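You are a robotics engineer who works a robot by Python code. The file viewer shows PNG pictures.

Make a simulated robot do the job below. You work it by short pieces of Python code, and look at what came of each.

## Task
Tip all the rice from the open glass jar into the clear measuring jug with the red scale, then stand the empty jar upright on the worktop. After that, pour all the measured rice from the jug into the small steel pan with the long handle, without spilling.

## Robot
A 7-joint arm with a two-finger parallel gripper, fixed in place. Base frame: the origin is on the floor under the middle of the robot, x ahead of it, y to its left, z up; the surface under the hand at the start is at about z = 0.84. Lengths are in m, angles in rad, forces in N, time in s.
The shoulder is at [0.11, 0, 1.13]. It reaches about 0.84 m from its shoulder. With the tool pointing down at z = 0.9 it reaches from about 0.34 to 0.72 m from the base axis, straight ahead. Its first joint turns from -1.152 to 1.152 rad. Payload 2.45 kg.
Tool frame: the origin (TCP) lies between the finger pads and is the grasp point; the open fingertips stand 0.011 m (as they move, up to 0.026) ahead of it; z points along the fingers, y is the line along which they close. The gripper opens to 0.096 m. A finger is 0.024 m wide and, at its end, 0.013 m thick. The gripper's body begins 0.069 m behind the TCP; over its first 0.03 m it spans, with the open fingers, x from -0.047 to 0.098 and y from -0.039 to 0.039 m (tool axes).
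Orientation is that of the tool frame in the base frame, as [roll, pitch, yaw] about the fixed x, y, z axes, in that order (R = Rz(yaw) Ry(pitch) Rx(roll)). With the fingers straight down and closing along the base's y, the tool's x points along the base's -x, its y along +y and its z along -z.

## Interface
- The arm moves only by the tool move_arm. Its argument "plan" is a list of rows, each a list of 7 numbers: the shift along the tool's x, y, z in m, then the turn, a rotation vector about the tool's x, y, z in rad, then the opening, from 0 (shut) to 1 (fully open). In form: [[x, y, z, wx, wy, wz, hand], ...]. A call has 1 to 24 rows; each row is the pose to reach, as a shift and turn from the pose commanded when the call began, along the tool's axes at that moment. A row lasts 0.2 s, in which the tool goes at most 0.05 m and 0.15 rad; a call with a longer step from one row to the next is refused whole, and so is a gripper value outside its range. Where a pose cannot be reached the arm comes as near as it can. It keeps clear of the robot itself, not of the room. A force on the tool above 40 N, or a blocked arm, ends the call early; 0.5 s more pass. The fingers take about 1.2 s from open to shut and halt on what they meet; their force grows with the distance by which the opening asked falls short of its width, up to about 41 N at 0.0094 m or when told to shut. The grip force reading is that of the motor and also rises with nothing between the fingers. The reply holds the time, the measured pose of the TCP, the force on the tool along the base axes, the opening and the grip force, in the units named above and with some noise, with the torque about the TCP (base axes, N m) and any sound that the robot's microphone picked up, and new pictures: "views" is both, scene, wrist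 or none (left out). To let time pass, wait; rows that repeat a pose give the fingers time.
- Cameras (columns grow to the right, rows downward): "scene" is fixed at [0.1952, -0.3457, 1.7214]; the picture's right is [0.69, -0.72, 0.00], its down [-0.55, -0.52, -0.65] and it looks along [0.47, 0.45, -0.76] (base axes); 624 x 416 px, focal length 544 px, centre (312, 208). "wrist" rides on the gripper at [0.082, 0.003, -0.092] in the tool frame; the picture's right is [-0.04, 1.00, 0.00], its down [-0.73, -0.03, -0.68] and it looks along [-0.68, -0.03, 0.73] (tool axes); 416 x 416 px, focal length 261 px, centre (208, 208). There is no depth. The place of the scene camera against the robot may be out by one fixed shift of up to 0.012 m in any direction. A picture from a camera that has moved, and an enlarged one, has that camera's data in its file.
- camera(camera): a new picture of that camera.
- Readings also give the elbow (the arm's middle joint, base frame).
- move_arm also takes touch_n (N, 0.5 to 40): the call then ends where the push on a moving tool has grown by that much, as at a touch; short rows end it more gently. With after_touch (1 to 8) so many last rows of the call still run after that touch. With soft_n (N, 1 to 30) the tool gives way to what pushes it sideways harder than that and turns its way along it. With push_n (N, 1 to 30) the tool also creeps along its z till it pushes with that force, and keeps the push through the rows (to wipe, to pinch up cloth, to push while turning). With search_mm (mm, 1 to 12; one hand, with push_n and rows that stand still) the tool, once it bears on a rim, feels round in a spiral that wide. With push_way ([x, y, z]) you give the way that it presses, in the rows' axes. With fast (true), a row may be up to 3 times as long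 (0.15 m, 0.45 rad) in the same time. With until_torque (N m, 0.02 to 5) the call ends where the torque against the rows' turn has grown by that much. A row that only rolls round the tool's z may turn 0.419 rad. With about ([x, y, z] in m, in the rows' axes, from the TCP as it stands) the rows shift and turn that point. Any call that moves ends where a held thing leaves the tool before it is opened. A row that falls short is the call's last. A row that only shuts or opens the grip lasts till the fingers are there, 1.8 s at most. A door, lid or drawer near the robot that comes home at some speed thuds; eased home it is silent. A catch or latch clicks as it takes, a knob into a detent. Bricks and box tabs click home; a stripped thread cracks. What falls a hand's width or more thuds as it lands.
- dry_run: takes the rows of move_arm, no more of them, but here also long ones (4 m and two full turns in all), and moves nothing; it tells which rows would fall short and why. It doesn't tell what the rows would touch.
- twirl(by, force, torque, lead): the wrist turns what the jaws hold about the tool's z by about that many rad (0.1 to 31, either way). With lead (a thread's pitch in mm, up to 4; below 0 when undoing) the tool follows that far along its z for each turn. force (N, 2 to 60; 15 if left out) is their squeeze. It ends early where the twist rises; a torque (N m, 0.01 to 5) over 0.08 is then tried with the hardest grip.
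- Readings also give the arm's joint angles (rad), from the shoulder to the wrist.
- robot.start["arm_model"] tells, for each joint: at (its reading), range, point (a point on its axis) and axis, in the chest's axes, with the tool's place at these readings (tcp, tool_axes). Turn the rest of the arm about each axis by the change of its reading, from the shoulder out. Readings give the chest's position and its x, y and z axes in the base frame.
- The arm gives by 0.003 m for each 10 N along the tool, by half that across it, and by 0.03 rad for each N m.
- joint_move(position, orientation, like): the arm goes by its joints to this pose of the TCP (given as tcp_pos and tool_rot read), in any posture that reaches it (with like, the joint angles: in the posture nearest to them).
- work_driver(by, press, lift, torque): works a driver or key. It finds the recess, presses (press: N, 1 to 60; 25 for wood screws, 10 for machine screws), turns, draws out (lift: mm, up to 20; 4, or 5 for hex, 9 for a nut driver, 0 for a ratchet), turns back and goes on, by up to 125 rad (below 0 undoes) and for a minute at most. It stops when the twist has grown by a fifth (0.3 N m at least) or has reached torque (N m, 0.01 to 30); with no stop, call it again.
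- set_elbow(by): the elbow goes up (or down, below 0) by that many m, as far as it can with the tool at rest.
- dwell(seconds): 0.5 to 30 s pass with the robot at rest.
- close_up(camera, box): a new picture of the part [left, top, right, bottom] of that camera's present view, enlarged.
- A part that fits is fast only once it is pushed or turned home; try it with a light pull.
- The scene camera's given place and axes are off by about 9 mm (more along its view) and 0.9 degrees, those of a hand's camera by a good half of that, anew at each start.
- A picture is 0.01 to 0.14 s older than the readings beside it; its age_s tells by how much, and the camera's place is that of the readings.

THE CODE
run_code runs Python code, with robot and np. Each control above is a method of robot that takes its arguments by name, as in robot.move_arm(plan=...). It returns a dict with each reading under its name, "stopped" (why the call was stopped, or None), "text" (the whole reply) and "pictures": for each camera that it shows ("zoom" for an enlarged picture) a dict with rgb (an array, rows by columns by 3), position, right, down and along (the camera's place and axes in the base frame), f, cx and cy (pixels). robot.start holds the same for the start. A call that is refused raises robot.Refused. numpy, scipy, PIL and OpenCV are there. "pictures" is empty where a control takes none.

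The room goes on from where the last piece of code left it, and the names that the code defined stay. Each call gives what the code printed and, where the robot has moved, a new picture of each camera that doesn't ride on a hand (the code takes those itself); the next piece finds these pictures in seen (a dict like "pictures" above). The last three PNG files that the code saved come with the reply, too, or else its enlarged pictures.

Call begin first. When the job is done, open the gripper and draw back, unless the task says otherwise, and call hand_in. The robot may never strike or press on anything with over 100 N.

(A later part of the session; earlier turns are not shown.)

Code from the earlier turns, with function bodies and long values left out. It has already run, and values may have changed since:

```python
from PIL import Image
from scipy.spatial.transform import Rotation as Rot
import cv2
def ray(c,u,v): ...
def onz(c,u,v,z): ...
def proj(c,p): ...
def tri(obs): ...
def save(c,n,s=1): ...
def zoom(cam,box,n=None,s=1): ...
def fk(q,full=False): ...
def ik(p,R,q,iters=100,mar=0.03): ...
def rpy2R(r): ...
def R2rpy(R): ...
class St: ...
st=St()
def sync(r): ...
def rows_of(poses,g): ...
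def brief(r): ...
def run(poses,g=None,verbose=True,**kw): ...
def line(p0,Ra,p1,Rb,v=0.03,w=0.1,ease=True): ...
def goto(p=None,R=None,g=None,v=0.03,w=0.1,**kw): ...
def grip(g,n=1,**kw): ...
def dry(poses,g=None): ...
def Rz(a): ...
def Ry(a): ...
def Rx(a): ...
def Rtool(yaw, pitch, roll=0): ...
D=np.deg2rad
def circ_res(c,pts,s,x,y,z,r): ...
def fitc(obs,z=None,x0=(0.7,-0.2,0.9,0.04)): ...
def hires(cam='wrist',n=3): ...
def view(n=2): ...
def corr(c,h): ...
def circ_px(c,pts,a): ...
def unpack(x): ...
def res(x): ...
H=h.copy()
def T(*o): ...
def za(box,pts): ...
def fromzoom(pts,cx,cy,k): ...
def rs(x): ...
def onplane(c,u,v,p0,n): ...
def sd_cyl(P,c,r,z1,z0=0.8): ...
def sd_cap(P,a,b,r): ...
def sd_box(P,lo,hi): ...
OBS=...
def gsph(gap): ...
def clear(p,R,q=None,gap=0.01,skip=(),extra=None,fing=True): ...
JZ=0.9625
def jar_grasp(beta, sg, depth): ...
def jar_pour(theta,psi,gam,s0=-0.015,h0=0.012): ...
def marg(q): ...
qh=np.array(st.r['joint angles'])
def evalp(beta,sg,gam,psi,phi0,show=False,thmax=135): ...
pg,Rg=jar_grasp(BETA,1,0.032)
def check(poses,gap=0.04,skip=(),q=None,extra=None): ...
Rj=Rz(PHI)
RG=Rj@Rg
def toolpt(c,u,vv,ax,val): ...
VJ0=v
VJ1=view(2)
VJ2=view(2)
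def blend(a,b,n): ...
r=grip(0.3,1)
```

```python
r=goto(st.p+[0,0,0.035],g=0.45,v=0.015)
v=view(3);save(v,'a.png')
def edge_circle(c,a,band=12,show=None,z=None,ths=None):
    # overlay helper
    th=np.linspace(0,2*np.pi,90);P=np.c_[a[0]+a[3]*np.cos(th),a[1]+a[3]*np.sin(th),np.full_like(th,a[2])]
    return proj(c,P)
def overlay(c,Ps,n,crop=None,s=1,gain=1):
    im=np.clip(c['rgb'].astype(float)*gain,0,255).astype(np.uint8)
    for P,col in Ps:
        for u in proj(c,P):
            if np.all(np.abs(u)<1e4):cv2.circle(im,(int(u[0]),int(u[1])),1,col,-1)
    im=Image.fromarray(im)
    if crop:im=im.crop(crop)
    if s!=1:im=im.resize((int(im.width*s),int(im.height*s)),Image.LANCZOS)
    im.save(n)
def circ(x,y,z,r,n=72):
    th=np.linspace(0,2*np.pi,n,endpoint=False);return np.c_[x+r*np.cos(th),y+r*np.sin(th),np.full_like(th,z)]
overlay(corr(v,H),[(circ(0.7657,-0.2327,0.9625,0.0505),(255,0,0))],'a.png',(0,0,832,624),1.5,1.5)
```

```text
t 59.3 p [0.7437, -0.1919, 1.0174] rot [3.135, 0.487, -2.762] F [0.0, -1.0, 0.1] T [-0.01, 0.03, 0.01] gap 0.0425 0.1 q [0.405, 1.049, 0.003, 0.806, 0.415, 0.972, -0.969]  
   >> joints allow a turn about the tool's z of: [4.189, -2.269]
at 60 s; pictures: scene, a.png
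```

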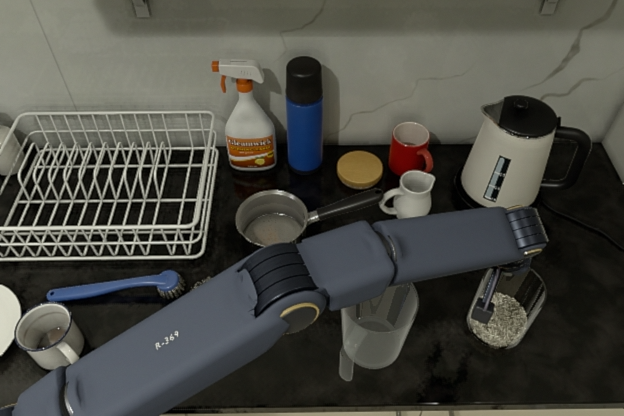

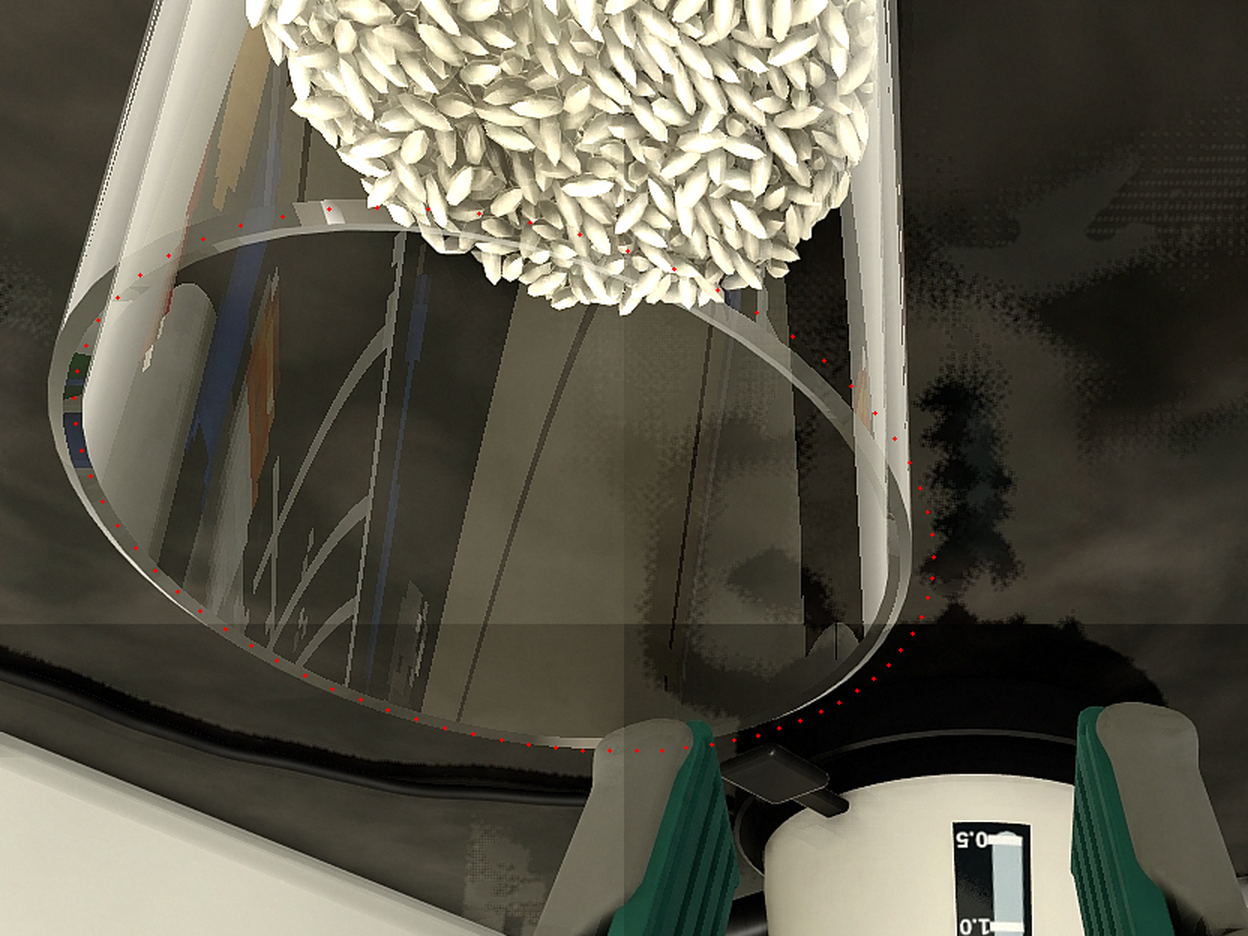

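```python
rim=np.array([(48,400),(62,325),(150,240),(330,199),(800,350),(885,440),(913,545),(880,645),(790,715),(560,750),(400,725),(200,625),(90,515)])/1.5
a,_=fitc([(corr(v,H),rim,1)],0.9625,(0.76,-0.23,0.96,0.05));print(a,_)
JAR=a[:2].copy()
def meas(r=None):
    r=r or st.r;return np.array(r['tcp_pos']),rpy2R(r['tool_rot'])
def trim(p,R,n=2,k=0.7):
    for i in range(n):
        pm,Rm=meas();dp=p-pm;dr=Rot.from_matrix(R@Rm.T).as_rotvec()
        if np.linalg.norm(dp)<0.0006 and np.linalg.norm(dr)<0.004:break
        run([(st.p+k*dp,Rot.from_rotvec(k*dr).as_matrix()@st.R)]*2,verbose=False)
    pm,Rm=meas();print('trim',(p-pm).round(4),Rot.from_matrix(R@Rm.T).as_rotvec().round(4))
PG=np.r_[JAR,JZ]+Rj@pg
r=goto(PG,RG,v=0.01,touch_n=4);trim(PG,RG)
r=grip(0.16,1);r=grip(0.0,1)
def short(r):print(r['clock'],r['tcp_pos'],r['tool_rot'],'F',r['ft_force'],'T',r['ft_torque'],r['finger_gap'],r['finger_force'],r['stopped'] or '')
for i in range(8):
    r=run([(st.p+[0,0,0.001],st.R)],verbose=False);short(r)
r=robot.dwell(seconds=2);brief(r)
```

```text
[ 0.7662 -0.2354  0.0508] 0.000699248297295997
t 62.9 p [0.7479, -0.1949, 0.9559] rot [-3.141, 0.491, -2.756] F [0.2, -0.3, 1.0] T [-0.02, 0.0, -0.02] gap 0.0425 0.1 q [0.419, 1.148, 0.03, 0.824, 0.426, 0.859, -1.026]  
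   >> joints allow a turn about the tool's z of: [4.189, -2.269]
trim [-0.0001  0.0009 -0.0008] [ 0.0056 -0.0006 -0.    ]
t 65.3 p [0.7455, -0.1948, 0.9543] rot [-3.136, 0.484, -2.754] F [0.2, 0.7, -0.1] T [0.01, -0.01, 0.01] gap 0.0154 0.3 q [0.414, 1.138, 0.024, 0.845, 0.422, 0.848, -1.025]  
   >> mean force: [-0.18, 0.04, -0.1]
   >> joints allow a turn about the tool's z of: [4.189, -2.269]
t 66.9 p [0.7441, -0.1926, 0.954] rot [3.134, 0.485, -2.76] F [-1.2, 1.5, -0.3] T [0.36, 0.22, -0.04] gap 0.007 40.7 q [0.415, 1.14, 0.028, 0.846, 0.426, 0.853, -1.025]  
   >> mean force: [-0.13, 0.31, 0.06]
   >> joints allow a turn about the tool's z of: [4.189, -2.269]
67.5 [0.7441, -0.1927, 0.954] [3.134, 0.485, -2.762] F [-0.6, 1.4, 0.0] T [0.36, 0.11, 0.01] 0.007 41.1 
68.0 [0.7432, -0.1941, 0.9538] [-3.141, 0.485, -2.758] F [-0.9, 0.0, -3.1] T [0.21, 0.17, -0.02] 0.007 41.5 
68.5 [0.7441, -0.1938, 0.954] [-3.141, 0.486, -2.758] F [0.1, -0.9, -3.0] T [0.23, 0.13, 0.02] 0.007 41.4 
69.2 [0.745, -0.1935, 0.9559] [-3.141, 0.485, -2.758] F [0.3, 0.0, -5.5] T [0.24, 0.14, -0.02] 0.007 41.2 
69.7 [0.7443, -0.1929, 0.9577] [-3.141, 0.486, -2.758] F [1.0, -0.5, -5.6] T [0.26, 0.1, 0.03] 0.007 41.0 
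70.0 [0.7442, -0.1929, 0.9575] [-3.141, 0.486, -2.758] F [0.2, -0.1, -5.3] T [0.21, 0.12, 0.03] 0.007 40.0 
70.7 [0.7447, -0.1926, 0.9609] [-3.141, 0.486, -2.758] F [-0.1, -0.2, -6.1] T [0.19, 0.12, 0.0] 0.007 40.6 
71.2 [0.7447, -0.1942, 0.9629] [-3.141, 0.485, -2.758] F [-0.6, -0.3, -5.3] T [0.22, 0.11, -0.01] 0.007 41.3 
t 73.2 p [0.7447, -0.1941, 0.9628] rot [-3.141, 0.486, -2.758] F [0.0, 0.5, -5.4] T [0.25, 0.09, 0.01] gap 0.007 41.4 q [0.415, 1.127, 0.026, 0.841, 0.421, 0.864, -1.018]  
   >> mean force: [0.08, -0.05, -5.8]
at 73 s; pictures: scene
```

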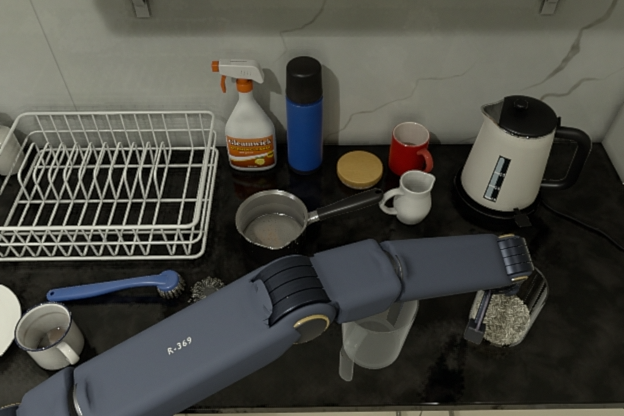

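```python
VA=view(2)
p_up=st.p.copy()
for i in range(18):
    r=run([(st.p-[0,0,0.001],st.R)]*2,verbose=False);short(r)
    if r['ft_force'][2]>18 or r['finger_gap']>0.0076:break
VB=view(2);blend(VA,VB,'a.png')
```

```text
74.2 [0.7443, -0.1932, 0.9603] [-3.141, 0.486, -2.758] F [-1.2, 0.2, -5.8] T [0.24, 0.1, 0.0] 0.007 40.5 
74.7 [0.743, -0.1933, 0.9597] [-3.141, 0.486, -2.758] F [-0.5, -0.1, -5.5] T [0.21, 0.08, 0.0] 0.007 40.7 
75.7 [0.745, -0.1936, 0.9587] [-3.132, 0.491, -2.753] F [0.1, 0.1, -4.1] T [0.23, 0.11, -0.02] 0.007 41.2 
76.1 [0.7445, -0.1926, 0.957] [-3.132, 0.489, -2.753] F [-0.6, 0.2, -4.7] T [0.26, 0.13, 0.0] 0.007 40.8 
76.6 [0.7447, -0.1928, 0.9571] [-3.132, 0.491, -2.753] F [-0.1, -0.6, -5.2] T [0.28, 0.11, 0.03] 0.007 41.3 
77.1 [0.7431, -0.1944, 0.9551] [-3.132, 0.491, -2.753] F [0.1, 0.6, -5.3] T [0.26, 0.14, 0.01] 0.007 40.9 
77.6 [0.7436, -0.194, 0.9549] [-3.132, 0.491, -2.753] F [0.2, -0.4, -5.1] T [0.25, 0.13, -0.02] 0.007 40.7 
78.3 [0.7438, -0.1937, 0.9546] [-3.131, 0.491, -2.753] F [-0.6, -0.2, -4.5] T [0.2, 0.08, -0.01] 0.007 40.5 
78.8 [0.7438, -0.1936, 0.9546] [-3.131, 0.491, -2.753] F [0.5, 0.6, -1.5] T [0.18, 0.16, -0.04] 0.007 41.1 
79.3 [0.7437, -0.1935, 0.9546] [-3.129, 0.492, -2.75] F [-0.2, -0.5, -1.7] T [0.13, 0.13, 0.0] 0.007 40.7 
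79.8 [0.7437, -0.1934, 0.9545] [-3.129, 0.492, -2.75] F [0.3, -0.9, 1.9] T [0.13, 0.12, -0.03] 0.007 41.2 
80.3 [0.7436, -0.1934, 0.9545] [-3.129, 0.492, -2.75] F [0.8, 0.1, 3.7] T [0.12, 0.12, 0.0] 0.007 40.4 
t 80.8 p [0.744, -0.1937, 0.9545] rot [-3.132, 0.489, -2.753] F [-1.1, 1.7, 6.7] T [0.23, 0.27, -0.02] gap 0.007 40.8 q [0.417, 1.134, 0.031, 0.859, 0.422, 0.834, -1.031]  
   >> joints allow a turn about the tool's z of: [4.189, -2.269]
OFF by 0.008069659955131672 0.010061833855142107
80.8 [0.744, -0.1937, 0.9545] [-3.132, 0.489, -2.753] F [-1.1, 1.7, 6.7] T [0.23, 0.27, -0.02] 0.007 40.8 
81.3 [0.7435, -0.1937, 0.9546] [-3.131, 0.494, -2.753] F [-0.5, 0.3, 6.9] T [0.25, 0.16, -0.03] 0.007 41.2 
81.8 [0.7436, -0.1934, 0.9545] [-3.131, 0.493, -2.751] F [-0.3, 0.5, 8.4] T [0.16, 0.24, -0.01] 0.007 41.0 
82.3 [0.7434, -0.1936, 0.9545] [-3.129, 0.494, -2.751] F [-1.5, 2.2, 13.4] T [0.15, 0.25, -0.01] 0.007 40.8 
82.8 [0.7434, -0.1936, 0.9546] [-3.129, 0.495, -2.751] F [-0.4, 1.5, 12.2] T [0.21, 0.25, -0.01] 0.007 41.0 
83.3 [0.7437, -0.1934, 0.9545] [-3.13, 0.493, -2.752] F [-2.3, 1.8, 15.2] T [0.18, 0.42, 0.0] 0.007 40.7
at 84 s; pictures: scene, a.png
```

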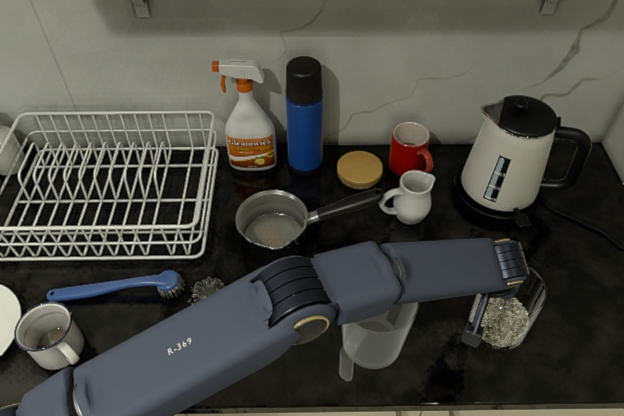

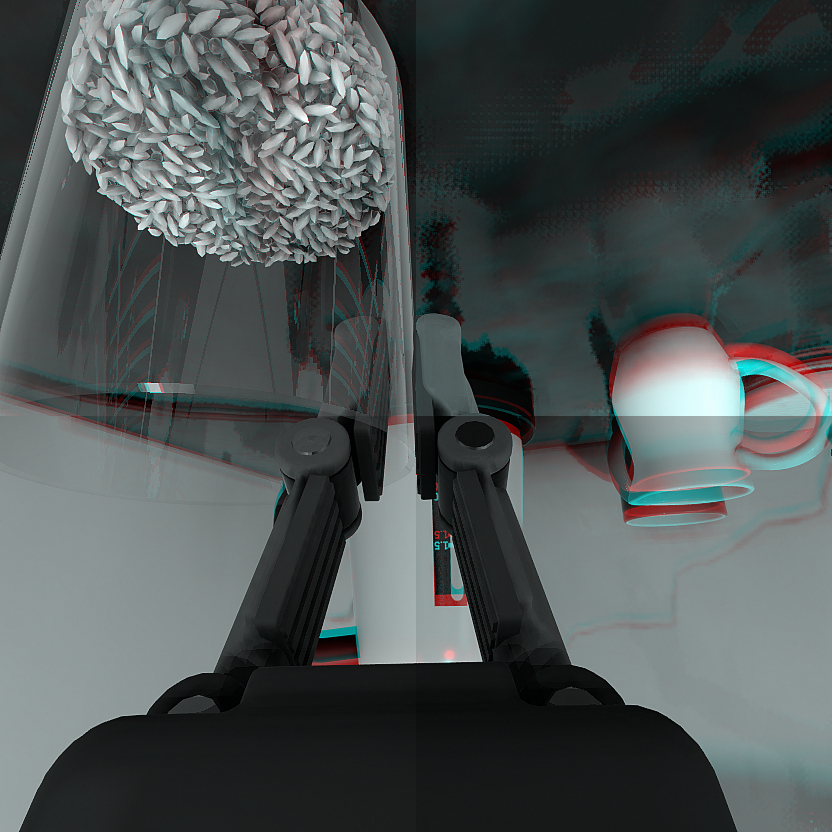

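```python
r=run(line(st.p,st.R,st.p+[0,0,0.028],st.R,0.006),verbose=False);short(r)
sync(r)
r=robot.dwell(seconds=2);brief(r)
VB=view(2);blend(VA,VB,'a.png')
```

```text
85.7 [0.7444, -0.1946, 0.9711] [-3.132, 0.489, -2.752] F [-0.8, -0.2, -5.6] T [0.22, 0.1, 0.01] 0.007 41.4 
t 87.7 p [0.7444, -0.1945, 0.9709] rot [-3.132, 0.491, -2.752] F [-0.2, 0.0, -5.4] T [0.24, 0.09, 0.0] gap 0.007 41.2 q [0.417, 1.108, 0.03, 0.853, 0.415, 0.864, -1.018]  
   >> mean force: [-0.04, 0.12, -5.55]
at 88 s; pictures: scene, a.png
```

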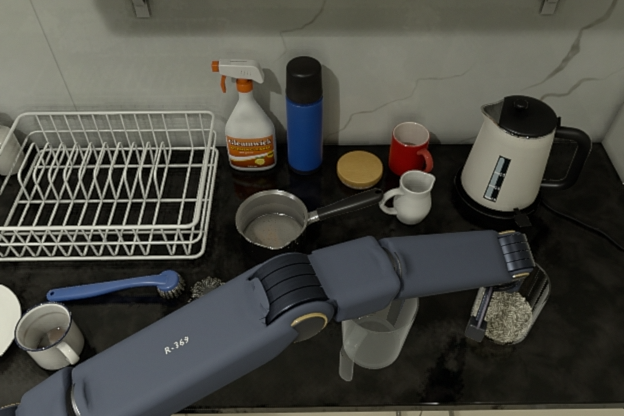

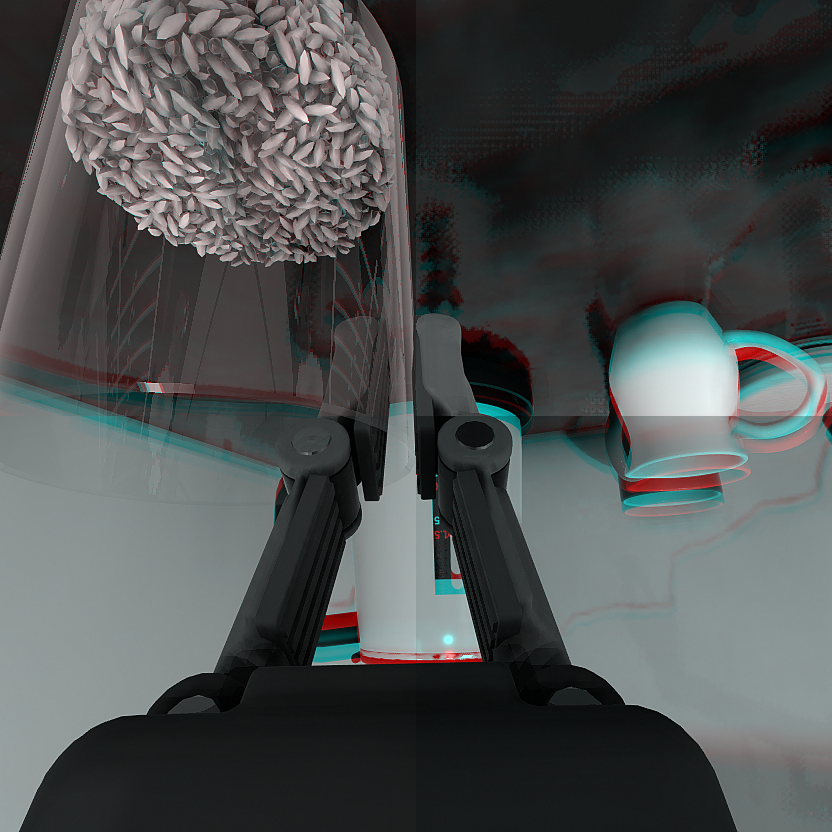

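```python
def evalp2(beta,sg,gam,psi,depth=0.04,show=False,thmax=132,s0=-0.008,h0=0.014,q=None):
    pg_,Rg_=jar_grasp(D(beta),sg,depth)
    ths=[0,20,40,60,80,90,100,110,120,126,thmax]
    ps=[jar_pour(D(th),D(psi),D(gam),s0,h0) for th in ths];ps=[(p+R@pg_,R@Rg_) for p,R in ps]
    q,er=ik(ps[0][0],ps[0][1],qh if q is None else q)
    out=[]
    for th,(p,R) in zip(ths,ps):
        q,er=ik(p,R,q,60)
        c1=clear(p,R,q,skip=('jar','jug','shelf'));c2=clear(p,R,q,skip=[k for k in OBS if k!='jug'],fing=False)
        out.append((er,marg(q).min(),c1[0],c2[0]))
        if show:print(th,p.round(3),q.round(2),round(er,4),round(c1[0],3),c1[1],round(c2[0],3),'wrist',(p-0.2166*R[:,2]).round(2))
    o=np.array(out);return o[:,0].max(),o[:,1].min(),o[:,2].min(),o[:,3].min()
for beta in (0,10):
 for sg in (1,-1):
  for gam in (160,180,200):
    for psi in range(0,360,15):
        o=evalp2(beta,sg,gam,psi)
        if o[0]<1e-3 and o[2]>0.0:print(beta,sg,gam,psi,np.round(o,3))
```

```text
0 1 160 240 [0.    0.03  0.014 0.012]
0 1 160 255 [0.    0.039 0.024 0.012]
0 1 160 270 [0.    0.03  0.042 0.012]
0 1 180 225 [0.    0.03  0.011 0.016]
0 1 180 240 [0.    0.076 0.027 0.016]
0 1 180 255 [0.    0.03  0.043 0.016]
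0 1 180 270 [0.    0.03  0.048 0.016]
0 1 200 225 [0.    0.065 0.023 0.012]
0 1 200 240 [0.    0.123 0.039 0.012]
0 1 200 255 [0.    0.03  0.051 0.012]
0 1 200 270 [0.    0.03  0.045 0.012]
0 -1 160 105 [0.    0.096 0.003 0.012]
0 -1 160 270 [0.    0.03  0.047 0.012]
0 -1 180 105 [0.    0.033 0.006 0.016]
0 -1 180 120 [0.    0.03  0.015 0.016]
0 -1 200 105 [0.    0.03  0.01  0.012]
0 -1 200 120 [0.    0.03  0.015 0.012]
0 -1 200 270 [0.    0.03  0.045 0.012]
10 1 160 240 [0.    0.03  0.003 0.012]
10 1 160 255 [0.    0.036 0.019 0.012]
10 1 160 270 [0.    0.03  0.035 0.012]
10 1 160 285 [0.    0.03  0.038 0.012]
10 1 180 225 [0.    0.03  0.004 0.017]
10 1 180 240 [0.    0.03  0.02  0.017]
10 1 180 255 [0.    0.087 0.036 0.017]
10 1 180 270 [0.    0.03  0.052 0.017]
10 1 180 285 [0.    0.03  0.05  0.017]
10 1 200 225 [0.    0.03  0.021 0.014]
10 1 200 240 [0.    0.043 0.037 0.014]
10 1 200 255 [0.    0.152 0.053 0.014]
10 1 200 270 [0.    0.03  0.061 0.014]
10 -1 160 270 [0.    0.03  0.036 0.012]
10 -1 160 285 [0.    0.03  0.038 0.012]
10 -1 180 285 [0.    0.03  0.05  0.017]
10 -1 200 105 [0.    0.106 0.006 0.014]
at 88 s; pictures: none, as the robot has not moved
```

```python
JAR_ORIG=np.array([0.7645,-0.2327]);JNEW=np.array([0.695,-0.235])
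dxy=np.r_[JNEW-JAR,0]
p1=st.p+[0,0,-0.006];p2=p1+dxy
path=line(st.p,st.R,p1,st.R,0.003)+line(p1,st.R,p2,st.R,0.005)
print(check(path,0.035,skip=('jar',)))
r=run(path)
r=goto(st.p-[0,0,0.018],v=0.002,touch_n=4)
r=robot.dwell(seconds=1);brief(r)
VB=view(2);blend(VA,VB,'a.png')
```

```text
check: err 0.0002 margin 0.59 clear 0.015 jug [ 0.52  0.89  0.11  1.33  0.47  0.65 -1.19]
True
t 93.2 p [0.6737, -0.1935, 0.9658] rot [-3.133, 0.492, -2.753] F [-0.6, 0.1, -5.5] T [0.24, 0.13, -0.01] gap 0.007 41.0 q [0.497, 0.885, 0.066, 1.332, 0.52, 0.651, -1.223]  
   >> joints allow a turn about the tool's z of: [4.538, -2.618]
t 96.0 p [0.6738, -0.1926, 0.9531] rot [-3.135, 0.492, -2.752] F [0.5, 0.6, -5.0] T [0.2, 0.11, 0.04] gap 0.007 40.9 q [0.503, 0.906, 0.077, 1.335, 0.522, 0.628, -1.237] STOP stopped in row 11: the force on the tool changed by as much as was asked; the commanded pose now lies on the row's line, as far along as the tool got
   >> joints allow a turn about the tool's z of: [4.538, -2.618]
   >> stopped in row 11: the force on the tool changed by as much as was asked; the commanded pose now lies on the row's line, as far along as the tool got
OFF by 0.006230264278485047 0.00424263989162364
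t 97.0 p [0.6735, -0.193, 0.9531] rot [-3.134, 0.493, -2.752] F [1.0, 0.8, -3.9] T [0.26, 0.1, 0.0] gap 0.007 41.0 q [0.506, 0.904, 0.08, 1.339, 0.524, 0.625, -1.241]  
   >> mean force: [0.06, 0.3, -5.03]
at 97 s; pictures: scene, a.png
```

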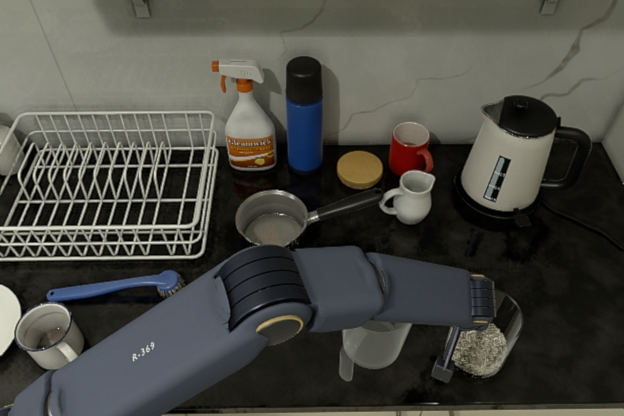

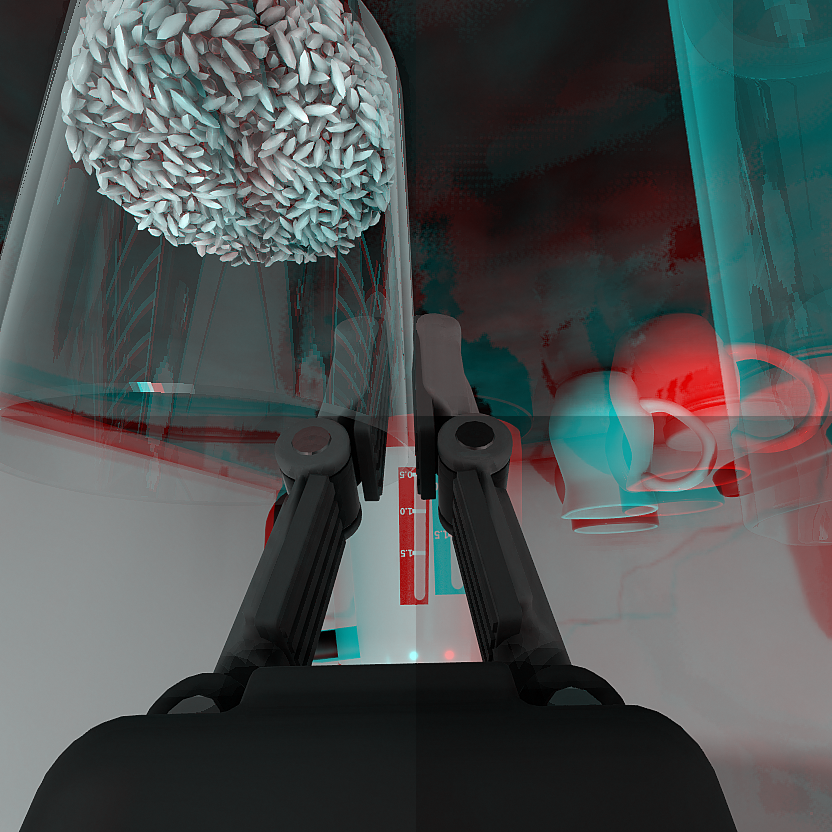

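```python
for i in range(6):
    r=run([(st.p-[0,0,0.001],st.R)]*3,verbose=False);short(r)
    if r['ft_force'][2]>-1.5:break
r=grip(0.12,1);r=grip(0.3,1);sync(r)
r=goto(st.p+[0,0,0.075],v=0.015)
v=view(3);save(v,'a.png')
```

```text
98.1 [0.6736, -0.1929, 0.9531] [-3.132, 0.493, -2.754] F [-0.5, -0.4, -0.3] T [0.23, 0.14, -0.01] 0.007 41.1 
t 99.8 p [0.6728, -0.1929, 0.9543] rot [-3.13, 0.493, -2.752] F [1.7, -1.1, 0.4] T [0.01, 0.01, 0.04] gap 0.0114 0.5 q [0.503, 0.906, 0.077, 1.333, 0.522, 0.628, -1.237]  
   >> mean force: [0.51, -0.63, -1.02]
   >> joints allow a turn about the tool's z of: [4.538, -2.793]
t 101.0 p [0.6724, -0.1933, 0.9536] rot [-3.13, 0.491, -2.752] F [-0.2, -0.2, -0.1] T [-0.01, 0.01, 0.02] gap 0.0285 0.0 q [0.504, 0.904, 0.079, 1.339, 0.522, 0.625, -1.239]  
   >> mean force: [0.86, -0.49, 0.58]
   >> joints allow a turn about the tool's z of: [4.538, -2.793]
t 102.9 p [0.6734, -0.1943, 1.0272] rot [-3.13, 0.491, -2.752] F [0.1, -0.4, 0.3] T [-0.01, -0.01, -0.03] gap 0.0285 0.1 q [0.48, 0.787, 0.038, 1.29, 0.476, 0.777, -1.14]  
   >> joints allow a turn about the tool's z of: [4.363, -2.618]
at 103 s; pictures: scene, a.png
```

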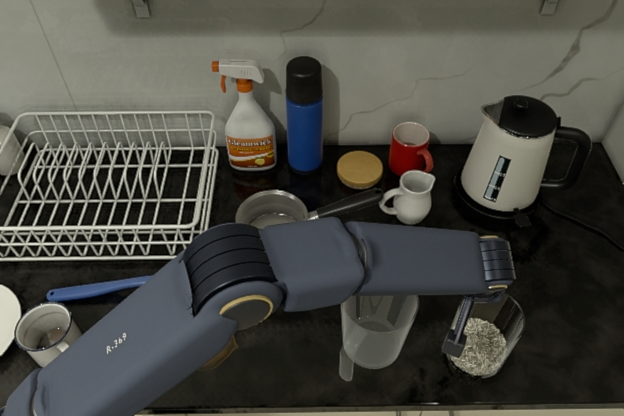

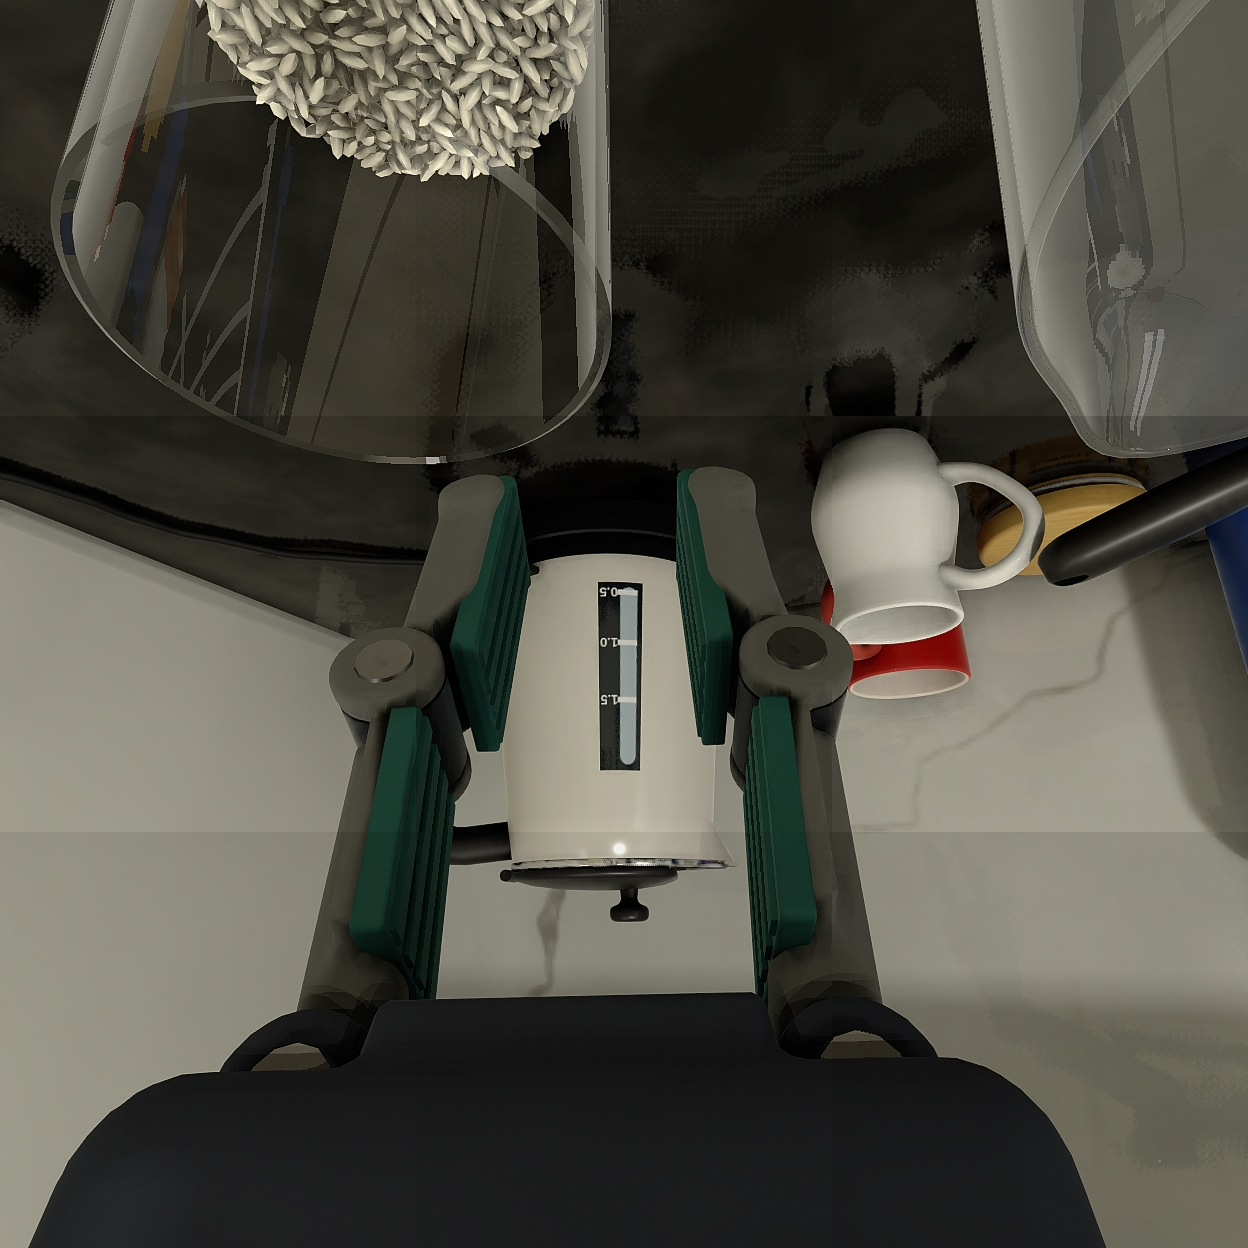

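```python
rim=np.array([(51,210),(65,152),(130,100),(205,82),(540,190),(590,250),(612,320),(590,395),(520,447),(430,464),(300,450),(180,400),(90,320)])+.5
a,_=fitc([(corr(v,H),rim,1)],0.9625,(0.70,-0.23,0.96,0.05));print(a,_)
JAR=a[:2].copy()
for beta in (0,4,8):
  for gam in (185,195,205):
    for psi in (236,242,248,254):
        print(beta,gam,psi,np.round(evalp2(beta,1,gam,psi),3))
for beta in (0,4):
  for phi in (130,140,150,160):
    pg_,Rg_=jar_grasp(D(beta),1,0.04);Rj_=Rz(D(phi));p=np.r_[JAR,JZ]+Rj_@pg_;R=Rj_@Rg_
    for dz in (0,0.08):
        q,er=ik(p+[0,0,dz],R,st.r['joint angles']);print(beta,phi,dz,p.round(3),q.round(2),round(er,4),clear(p+[0,0,dz],R,q,0.03,skip=('jar',)))
```

```text
[ 0.6955 -0.2355  0.0506] 0.00041747681405601716
0 185 236 [0.    0.068 0.025 0.016]
0 185 242 [0.    0.104 0.032 0.016]
0 185 248 [0.    0.077 0.039 0.016]
0 185 254 [0.    0.03  0.045 0.016]
0 195 236 [0.    0.099 0.031 0.015]
0 195 242 [0.    0.116 0.038 0.015]
0 195 248 [0.    0.062 0.045 0.015]
0 195 254 [0.    0.03  0.051 0.015]
0 205 236 [0.    0.13  0.037 0.01 ]
0 205 242 [0.    0.1   0.044 0.01 ]
0 205 248 [0.    0.049 0.051 0.01 ]
0 205 254 [0.   0.03 0.05 0.01]
4 185 236 [0.    0.03  0.023 0.017]
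4 185 242 [0.    0.067 0.029 0.017]
4 185 248 [0.    0.11  0.036 0.017]
4 185 254 [0.    0.075 0.043 0.017]
4 195 236 [0.    0.064 0.03  0.015]
4 195 242 [0.    0.1   0.036 0.015]
4 195 248 [0.    0.125 0.043 0.015]
4 195 254 [0.    0.065 0.05  0.015]
4 205 236 [0.    0.099 0.037 0.011]
4 205 242 [0.    0.131 0.043 0.011]
4 205 248 [0.    0.112 0.05  0.011]
4 205 254 [0.    0.055 0.056 0.011]
8 185 236 [0.    0.03  0.021 0.017]
8 185 242 [0.    0.03  0.027 0.017]
8 185 248 [0.    0.067 0.034 0.017]
8 185 254 [0.    0.116 0.04  0.017]
8 195 236 [0.    0.03  0.029 0.015]
8 195 242 [0.    0.059 0.035 0.015]
8 195 248 [0.    0.102 0.042 0.015]
8 195 254 [0.    0.132 0.048 0.015]
8 205 236 [0.    0.063 0.037 0.012]
8 205 242 [0.    0.097 0.043 0.012]
8 205 248 [0.    0.137 0.05  0.012]
8 205 254 [0.    0.121 0.056 0.012]
0 130 0 [ 0.665 -0.2    0.948] [ 0.29  1.12 -0.14  0.82  0.13  1.21 -1.1 ] 0.0 (np.float64(0.018640932206295924), 'jug')
0 130 0.08 [ 0.665 -0.2    0.948] [ 0.3   1.04 -0.14  0.71  0.12  1.4  -1.09] 0.0001 (np.float64(0.04462954454711802), 'jug')
0 140 0 [ 0.659 -0.205  0.948] [ 0.32  1.1  -0.1   0.86  0.1   1.19 -1.27] 0.0002 (np.float64(0.021291819651322597), 'jug')
0 140 0.08 [ 0.659 -0.205  0.948] [ 0.33  1.02 -0.1   0.75  0.08  1.38 -1.26] 0.0 (np.float64(0.04519899796475231), 'jug')
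0 150 0 [ 0.655 -0.212  0.948] [ 0.35  1.09 -0.06  0.87  0.06  1.18 -1.45] 0.0 (np.float64(0.02794468109308268), 'jug')
0 150 0.08 [ 0.655 -0.212  0.948] [ 0.35  1.01 -0.06  0.77  0.05  1.37 -1.44] 0.0002 (np.float64(0.04873422714204135), 'jug')
0 160 0 [ 0.651 -0.219  0.948] [ 0.38  1.09 -0.02  0.88  0.02  1.18 -1.62] 0.0002 (np.float64(0.03772758058566725), 'jug')
0 160 0.08 [ 0.651 -0.219  0.948] [ 0.38  1.   -0.02  0.77  0.02  1.36 -1.61] 0.0002 (np.float64(0.0549595154817595), 'jug')
4 130 0 [ 0.665 -0.2    0.948] [ 0.33  1.08 -0.1   0.9   0.17  1.14 -1.14] 0.0002 (np.float64(0.01873520967448744), 'jug')
4 130 0.08 [ 0.665 -0.2    0.948] [ 0.33  1.   -0.11  0.79  0.16  1.32 -1.12] 0.0 (np.float64(0.044655806042443284), 'jug')
4 140 0 [ 0.659 -0.206  0.948] [ 0.36  1.08 -0.06  0.9   0.13  1.14 -1.31] 0.0001 (np.float64(0.022044047984233248), 'jug')
4 140 0.08 [ 0.659 -0.206  0.948] [ 0.36  0.99 -0.06  0.8   0.12  1.33 -1.3 ] 0.0 (np.float64(0.045163469105551045), 'jug')
4 150 0 [ 0.655 -0.212  0.948] [ 0.39  1.08 -0.02  0.89  0.1   1.16 -1.49] 0.0 (np.float64(0.029244321909639312), 'jug')
4 150 0.08 [ 0.655 -0.212  0.948] [ 0.39  0.99 -0.02  0.79  0.09  1.35 -1.47] 0.0002 (np.float64(0.048492627510895156), 'jug')
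4 160 0 [ 0.651 -0.22   0.948] [ 0.42  1.09  0.01  0.87  0.06  1.18 -1.66] 0.0001 (np.float64(0.03942472054627277), 'jug')
4 160 0.08 [ 0.651 -0.22   0.948] [ 0.42  1.01  0.02  0.77  0.06  1.37 -1.64] 0.0002 (np.float64(0.0545367088350999), 'jug')
at 103 s; pictures: none, as the robot has not moved
```

```python
pg,Rg=jar_grasp(0,1,0.038);pg[0]=0.048;print(pg)
PHI=D(155);Rj=Rz(PHI);PG=np.r_[JAR,JZ]+Rj@pg;RG=Rj@Rg
path=line(st.p,st.R,PG+[0,0,0.075],RG,0.02,0.08)
if check(path,0.03):
    r=run(path);trim(PG+[0,0,0.075],RG)
    v=view(3)
    overlay(corr(v,H),[(circ(*JAR,0.9625,0.0505),(255,0,0))],'a.png',None,1,1.5)
```

```text
[ 0.048  0.    -0.012]
check: err 0.0002 margin 0.64 clear 0.037 jar [ 0.36  1.   -0.05  0.79  0.04  1.35 -1.53]
t 106.6 p [0.6536, -0.2153, 1.0242] rot [3.14, -0.004, -2.007] F [0.7, -0.3, 0.2] T [0.0, 0.02, 0.01] gap 0.0285 0.1 q [0.36, 1.011, -0.047, 0.777, 0.038, 1.356, -1.527]  
   >> joints allow a turn about the tool's z of: [4.712, -1.571]
trim [-0.0001 -0.      0.0013] [ 0.0021 -0.0003  0.0019]
at 108 s; pictures: scene, a.png
```

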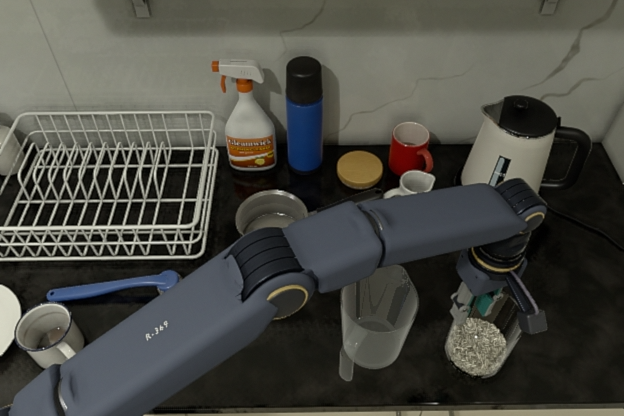

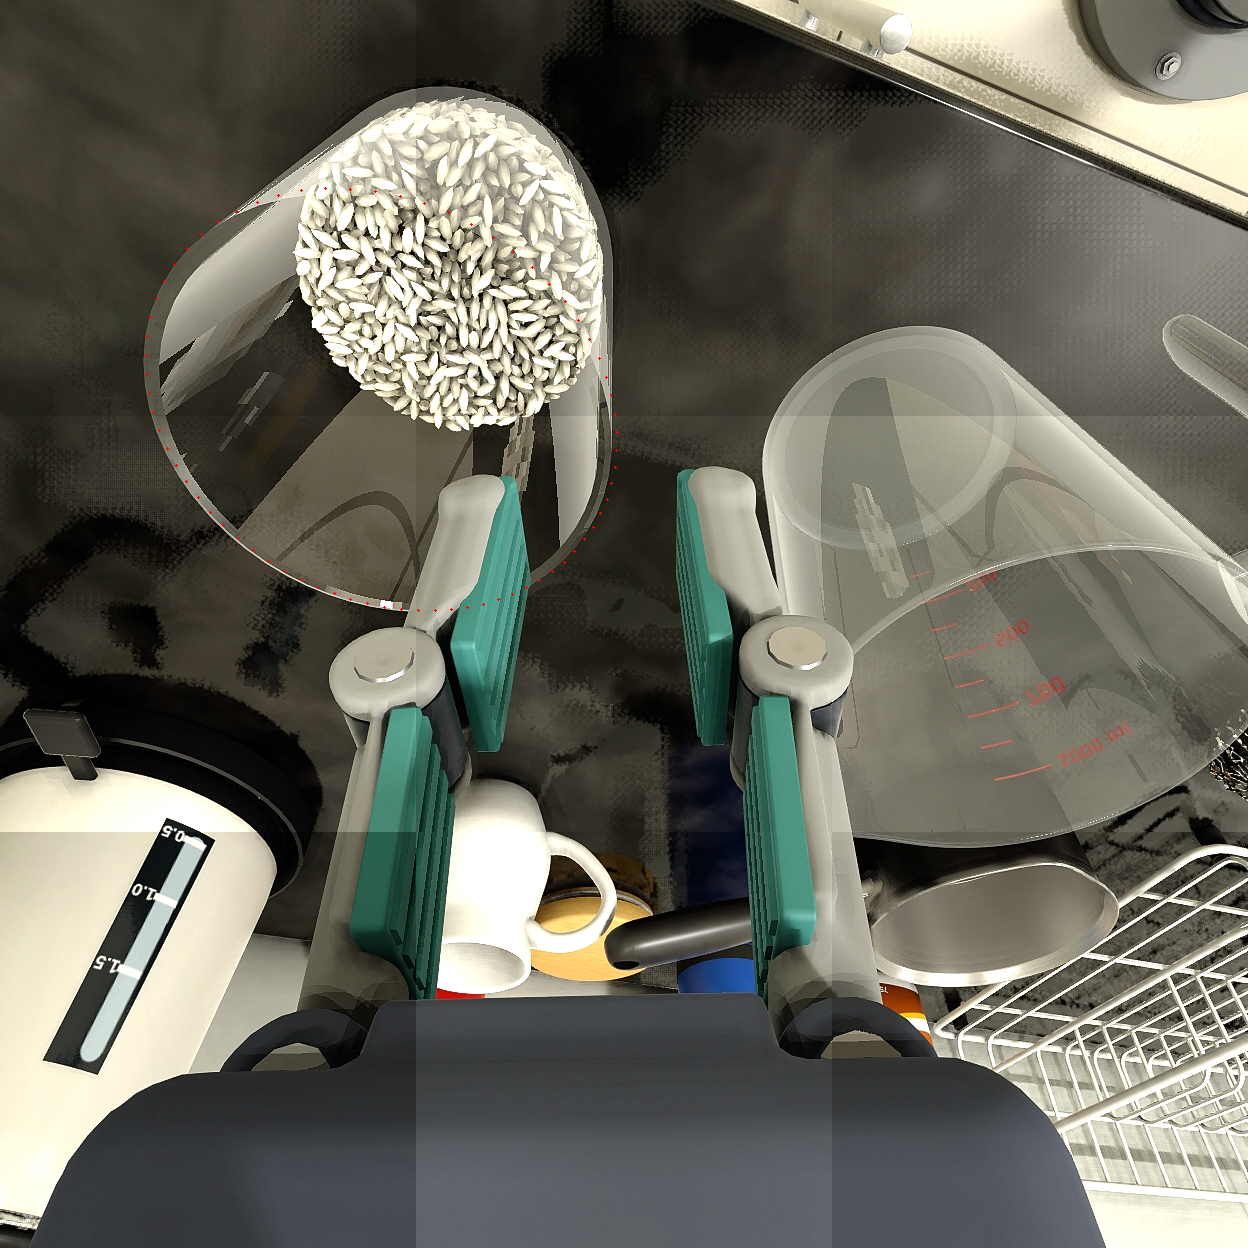

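```python
PG=np.r_[JAR,JZ]+Rj@(pg-[0.0006,0,0])
r=goto(st.p+[0,0,-0.075]+Rj@np.array([-0.0006,0,0]),v=0.01,touch_n=4)
if not r['bad']:
    trim(PG,RG)
    r=grip(0.16,1);r=grip(0.0,1)
    r=robot.dwell(seconds=1);brief(r)
    GR_MEAS=meas(r);VG=view(2)
    for i in range(6):
        r=run([(st.p+[0,0,0.002],st.R)],verbose=False);short(r)
    r=robot.dwell(seconds=2);brief(r)
    VA=view(2);blend(VG,VA,'a.png');save(VA,'b.png')
```

```text
t 111.6 p [0.6511, -0.2148, 0.9495] rot [3.14, 0.006, -2.009] F [0.0, -0.6, 0.3] T [-0.01, 0.04, -0.01] gap 0.0285 0.1 q [0.367, 1.082, -0.035, 0.892, 0.04, 1.168, -1.531]  
   >> joints allow a turn about the tool's z of: [4.887, -1.745]
trim [ 0.0004 -0.0001  0.0004] [-0.0002 -0.0028  0.0029]
t 113.1 p [0.6521, -0.2155, 0.95] rot [3.139, -0.001, -2.01] F [-0.8, -0.5, -1.2] T [0.0, -0.02, 0.03] gap 0.0155 0.0 q [0.361, 1.089, -0.04, 0.876, 0.035, 1.182, -1.527]  
   >> mean force: [0.21, -0.25, 0.18]
   >> joints allow a turn about the tool's z of: [4.887, -1.745]
t 114.1 p [0.6519, -0.2157, 0.95] rot [3.139, -0.003, -2.01] F [0.3, -0.5, 0.3] T [-0.02, -0.03, 0.02] gap 0.0057 35.9 q [0.361, 1.089, -0.04, 0.876, 0.035, 1.18, -1.527]  
   >> mean force: [0.17, -0.47, 0.1]
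   >> joints allow a turn about the tool's z of: [4.887, -1.745]
t 115.1 p [0.652, -0.2157, 0.95] rot [3.139, -0.003, -2.01] F [-1.4, -1.3, 0.3] T [-0.04, 0.02, 0.0] gap 0.0057 39.9 q [0.361, 1.089, -0.04, 0.876, 0.035, 1.18, -1.527]  
   >> mean force: [-0.59, -0.92, 0.37]
116.0 [0.6519, -0.2155, 0.9501] [3.137, -0.003, -2.01] F [0.5, 0.1, -3.8] T [0.05, 0.09, -0.02] 0.0057 40.3 
116.5 [0.6514, -0.2157, 0.9523] [3.136, -0.004, -2.008] F [0.7, -0.3, -4.2] T [0.05, 0.14, -0.03] 0.0057 40.4 
117.0 [0.652, -0.2159, 0.9532] [3.129, -0.001, -2.009] F [0.6, -0.1, -6.0] T [0.12, 0.23, 0.03] 0.0057 40.6 
117.5 [0.6528, -0.2155, 0.956] [3.131, -0.001, -2.009] F [0.1, -0.1, -5.5] T [0.13, 0.2, -0.02] 0.0057 40.1 
118.3 [0.6522, -0.2161, 0.9591] [3.135, 0.001, -2.009] F [-0.7, -0.2, -6.5] T [0.13, 0.2, -0.02] 0.0057 40.6 
118.7 [0.6519, -0.216, 0.9618] [3.138, 0.003, -2.009] F [-0.1, 0.1, -5.6] T [0.09, 0.23, 0.0] 0.0057 40.4 
t 120.7 p [0.6519, -0.2159, 0.9616] rot [3.137, 0.001, -2.009] F [0.3, 0.5, -6.4] T [0.11, 0.24, 0.01] gap 0.0057 40.2 q [0.365, 1.077, -0.037, 0.859, 0.037, 1.211, -1.529]  
   >> mean force: [0.28, -0.01, -5.74]
at 121 s; pictures: scene, a.png, b.png
```

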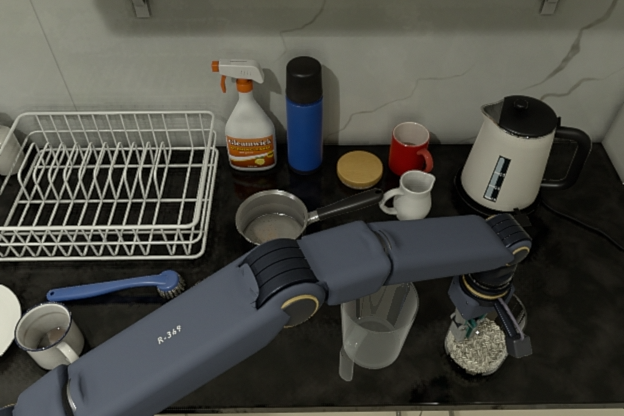

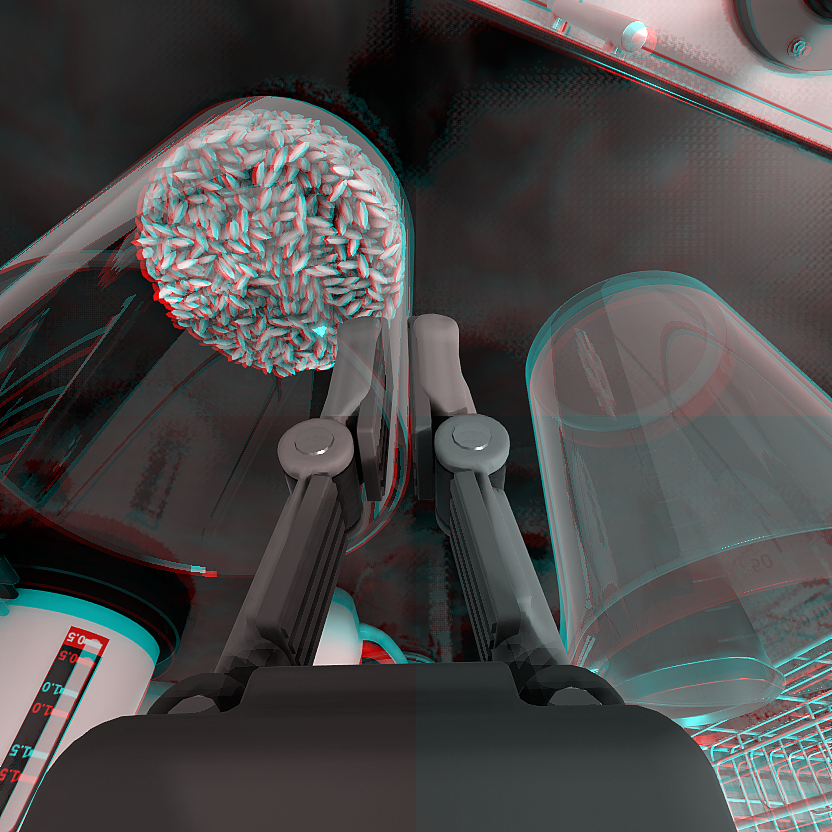

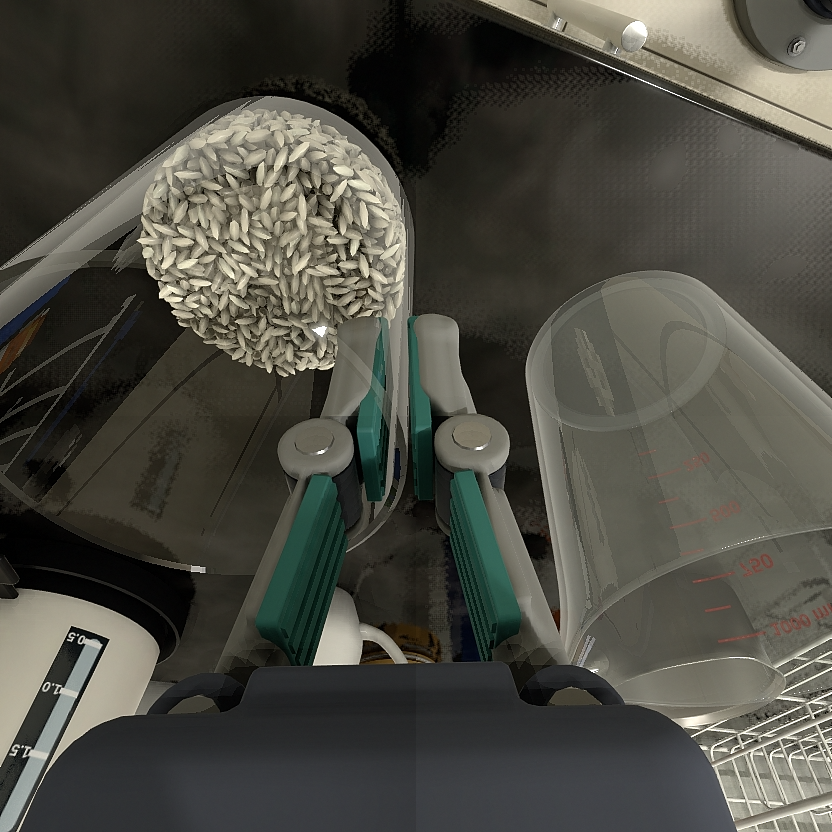

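```python
p=st.p.copy()
r=run([(p+[0,0,z],st.R) for z in (0.012,0.012,0,0,0.015,0.015,0,0,0.015,0.015,0.0,0)])
r=robot.dwell(seconds=5);brief(r)
VB=view(2);blend(VA,VB,'a.png')
# jar frame in the tool (from the measured grip pose)
pm,Rm=GR_MEAS
pg=Rj.T@(pm-np.r_[JAR,JZ]);Rg=Rj.T@Rm;print(pg,Rg)
GAM,PSI=D(192),D(242)
def tool_of(pj,Rjar):return pj+Rjar@pg,Rjar@Rg
def pourpose(th,s0=-0.010,h0=0.014):return tool_of(*jar_pour(D(th),PSI,GAM,s0,h0))
th=np.linspace(0,2*np.pi,24,endpoint=False)
JS=np.array([[0.047*np.cos(t),0.047*np.sin(t),z,0.0035] for t in th for z in np.linspace(-0.003,-0.119,9)])
JST=np.c_[(JS[:,:3]-pg)@Rg,JS[:,3]]
up1=(st.p+[0,0,0.05],st.R)
up2=tool_of(np.array([0.685,-0.225,1.13]),Rz(D(140)))
mid=tool_of(np.array([0.64,-0.12,1.135]),Rz(D(95)))
keys=[(st.p,st.R),up1,up2,mid]+[pourpose(t) for t in (30,45,60,70,80,90,100,110,120,126,132)]
q=st.r['joint angles']
for a,b in zip(keys[:-1],keys[1:]):
    path=line(*a,*b,0.01,0.05);print(b[0].round(3),end=' ');check(path,0.006,skip=('jar',),q=q,extra=JST)
    for pp in path:q,_=ik(*pp,q)
print(dry(keys[1:]))
```

```text
t 124.1 p [0.6516, -0.2152, 0.9617] rot [3.137, 0.001, -2.009] F [-0.1, 0.5, -5.8] T [0.04, 0.25, 0.0] gap 0.0057 40.3 q [0.367, 1.075, -0.03, 0.864, 0.031, 1.21, -1.525]  
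   >> joints allow a turn about the tool's z of: [4.887, -1.571]
t 129.1 p [0.6517, -0.2153, 0.9619] rot [3.137, 0.001, -2.009] F [0.0, -0.9, -5.8] T [0.11, 0.17, 0.03] gap 0.0057 40.3 q [0.367, 1.075, -0.03, 0.862, 0.031, 1.211, -1.525]  
   >> mean force: [0.07, -0.09, -5.61]
[ 0.0478  0.0004 -0.0125] [[ 0.0029  1.      0.0026]
 [ 1.     -0.0029  0.003 ]
 [ 0.003   0.0026 -1.    ]]
[ 0.651 -0.216  1.013] check: err 0.0002 margin 0.70 clear 0.016 counter [ 0.37  1.01 -0.03  0.82  0.03  1.31 -1.53]
[ 0.648 -0.195  1.118] check: err 0.0002 margin 0.41 clear 0.053 jug [ 0.32  0.94 -0.08  0.61  0.06  1.6  -1.24]
[ 0.635 -0.072  1.122] check: err 0.0002 margin 0.41 clear 0.024 spout [ 0.03  0.72 -0.21  1.    0.14  1.43 -0.3 ]
[0.667 0.034 1.059] check: err 0.0002 margin 0.57 clear -0.023 jug [ 0.05  0.71 -0.12  1.33  0.68  1.02  0.22]
[0.659 0.019 1.079] check: err 0.0002 margin 0.86 clear 0.022 jug [ 0.25  0.67  0.02  1.45  0.92  1.02 -0.05]
[ 0.643 -0.01   1.094] check: err 0.0002 margin 0.66 clear 0.020 jug [ 0.46  0.69  0.12  1.54  1.14  1.13 -0.32]
[ 0.63  -0.034  1.1  ] check: err 0.0002 margin 0.53 clear 0.017 jug [ 0.58  0.74  0.17  1.57  1.24  1.25 -0.46]
[ 0.616 -0.06   1.103] check: err 0.0001 margin 0.43 clear 0.017 jug [ 0.69  0.81  0.2   1.58  1.3   1.39 -0.57]
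[ 0.604 -0.084  1.095] check: err 0.0001 margin 0.34 clear 0.013 jug [ 0.78  0.92  0.24  1.56  1.34  1.52 -0.66]
[ 0.596 -0.099  1.096] check: err 0.0002 margin 0.28 clear 0.012 jug [ 0.83  1.01  0.29  1.53  1.38  1.63 -0.7 ]
[ 0.588 -0.114  1.093] check: err 0.0002 margin 0.24 clear 0.013 jug [ 0.87  1.12  0.33  1.48  1.41  1.74 -0.74]
[ 0.58  -0.128  1.088] check: err 0.0002 margin 0.16 clear 0.013 jug [ 0.9   1.24  0.38  1.43  1.44  1.85 -0.75]
[ 0.576 -0.136  1.084] check: err 0.0001 margin 0.09 clear 0.014 jug [ 0.91  1.31  0.41  1.39  1.45  1.91 -0.75]
[ 0.572 -0.144  1.078] check: err 0.0001 margin 0.03 clear 0.014 jug [ 0.92  1.38  0.44  1.35  1.47  1.97 -0.75]
every row is in reach
at 130 s; pictures: scene, a.png
```

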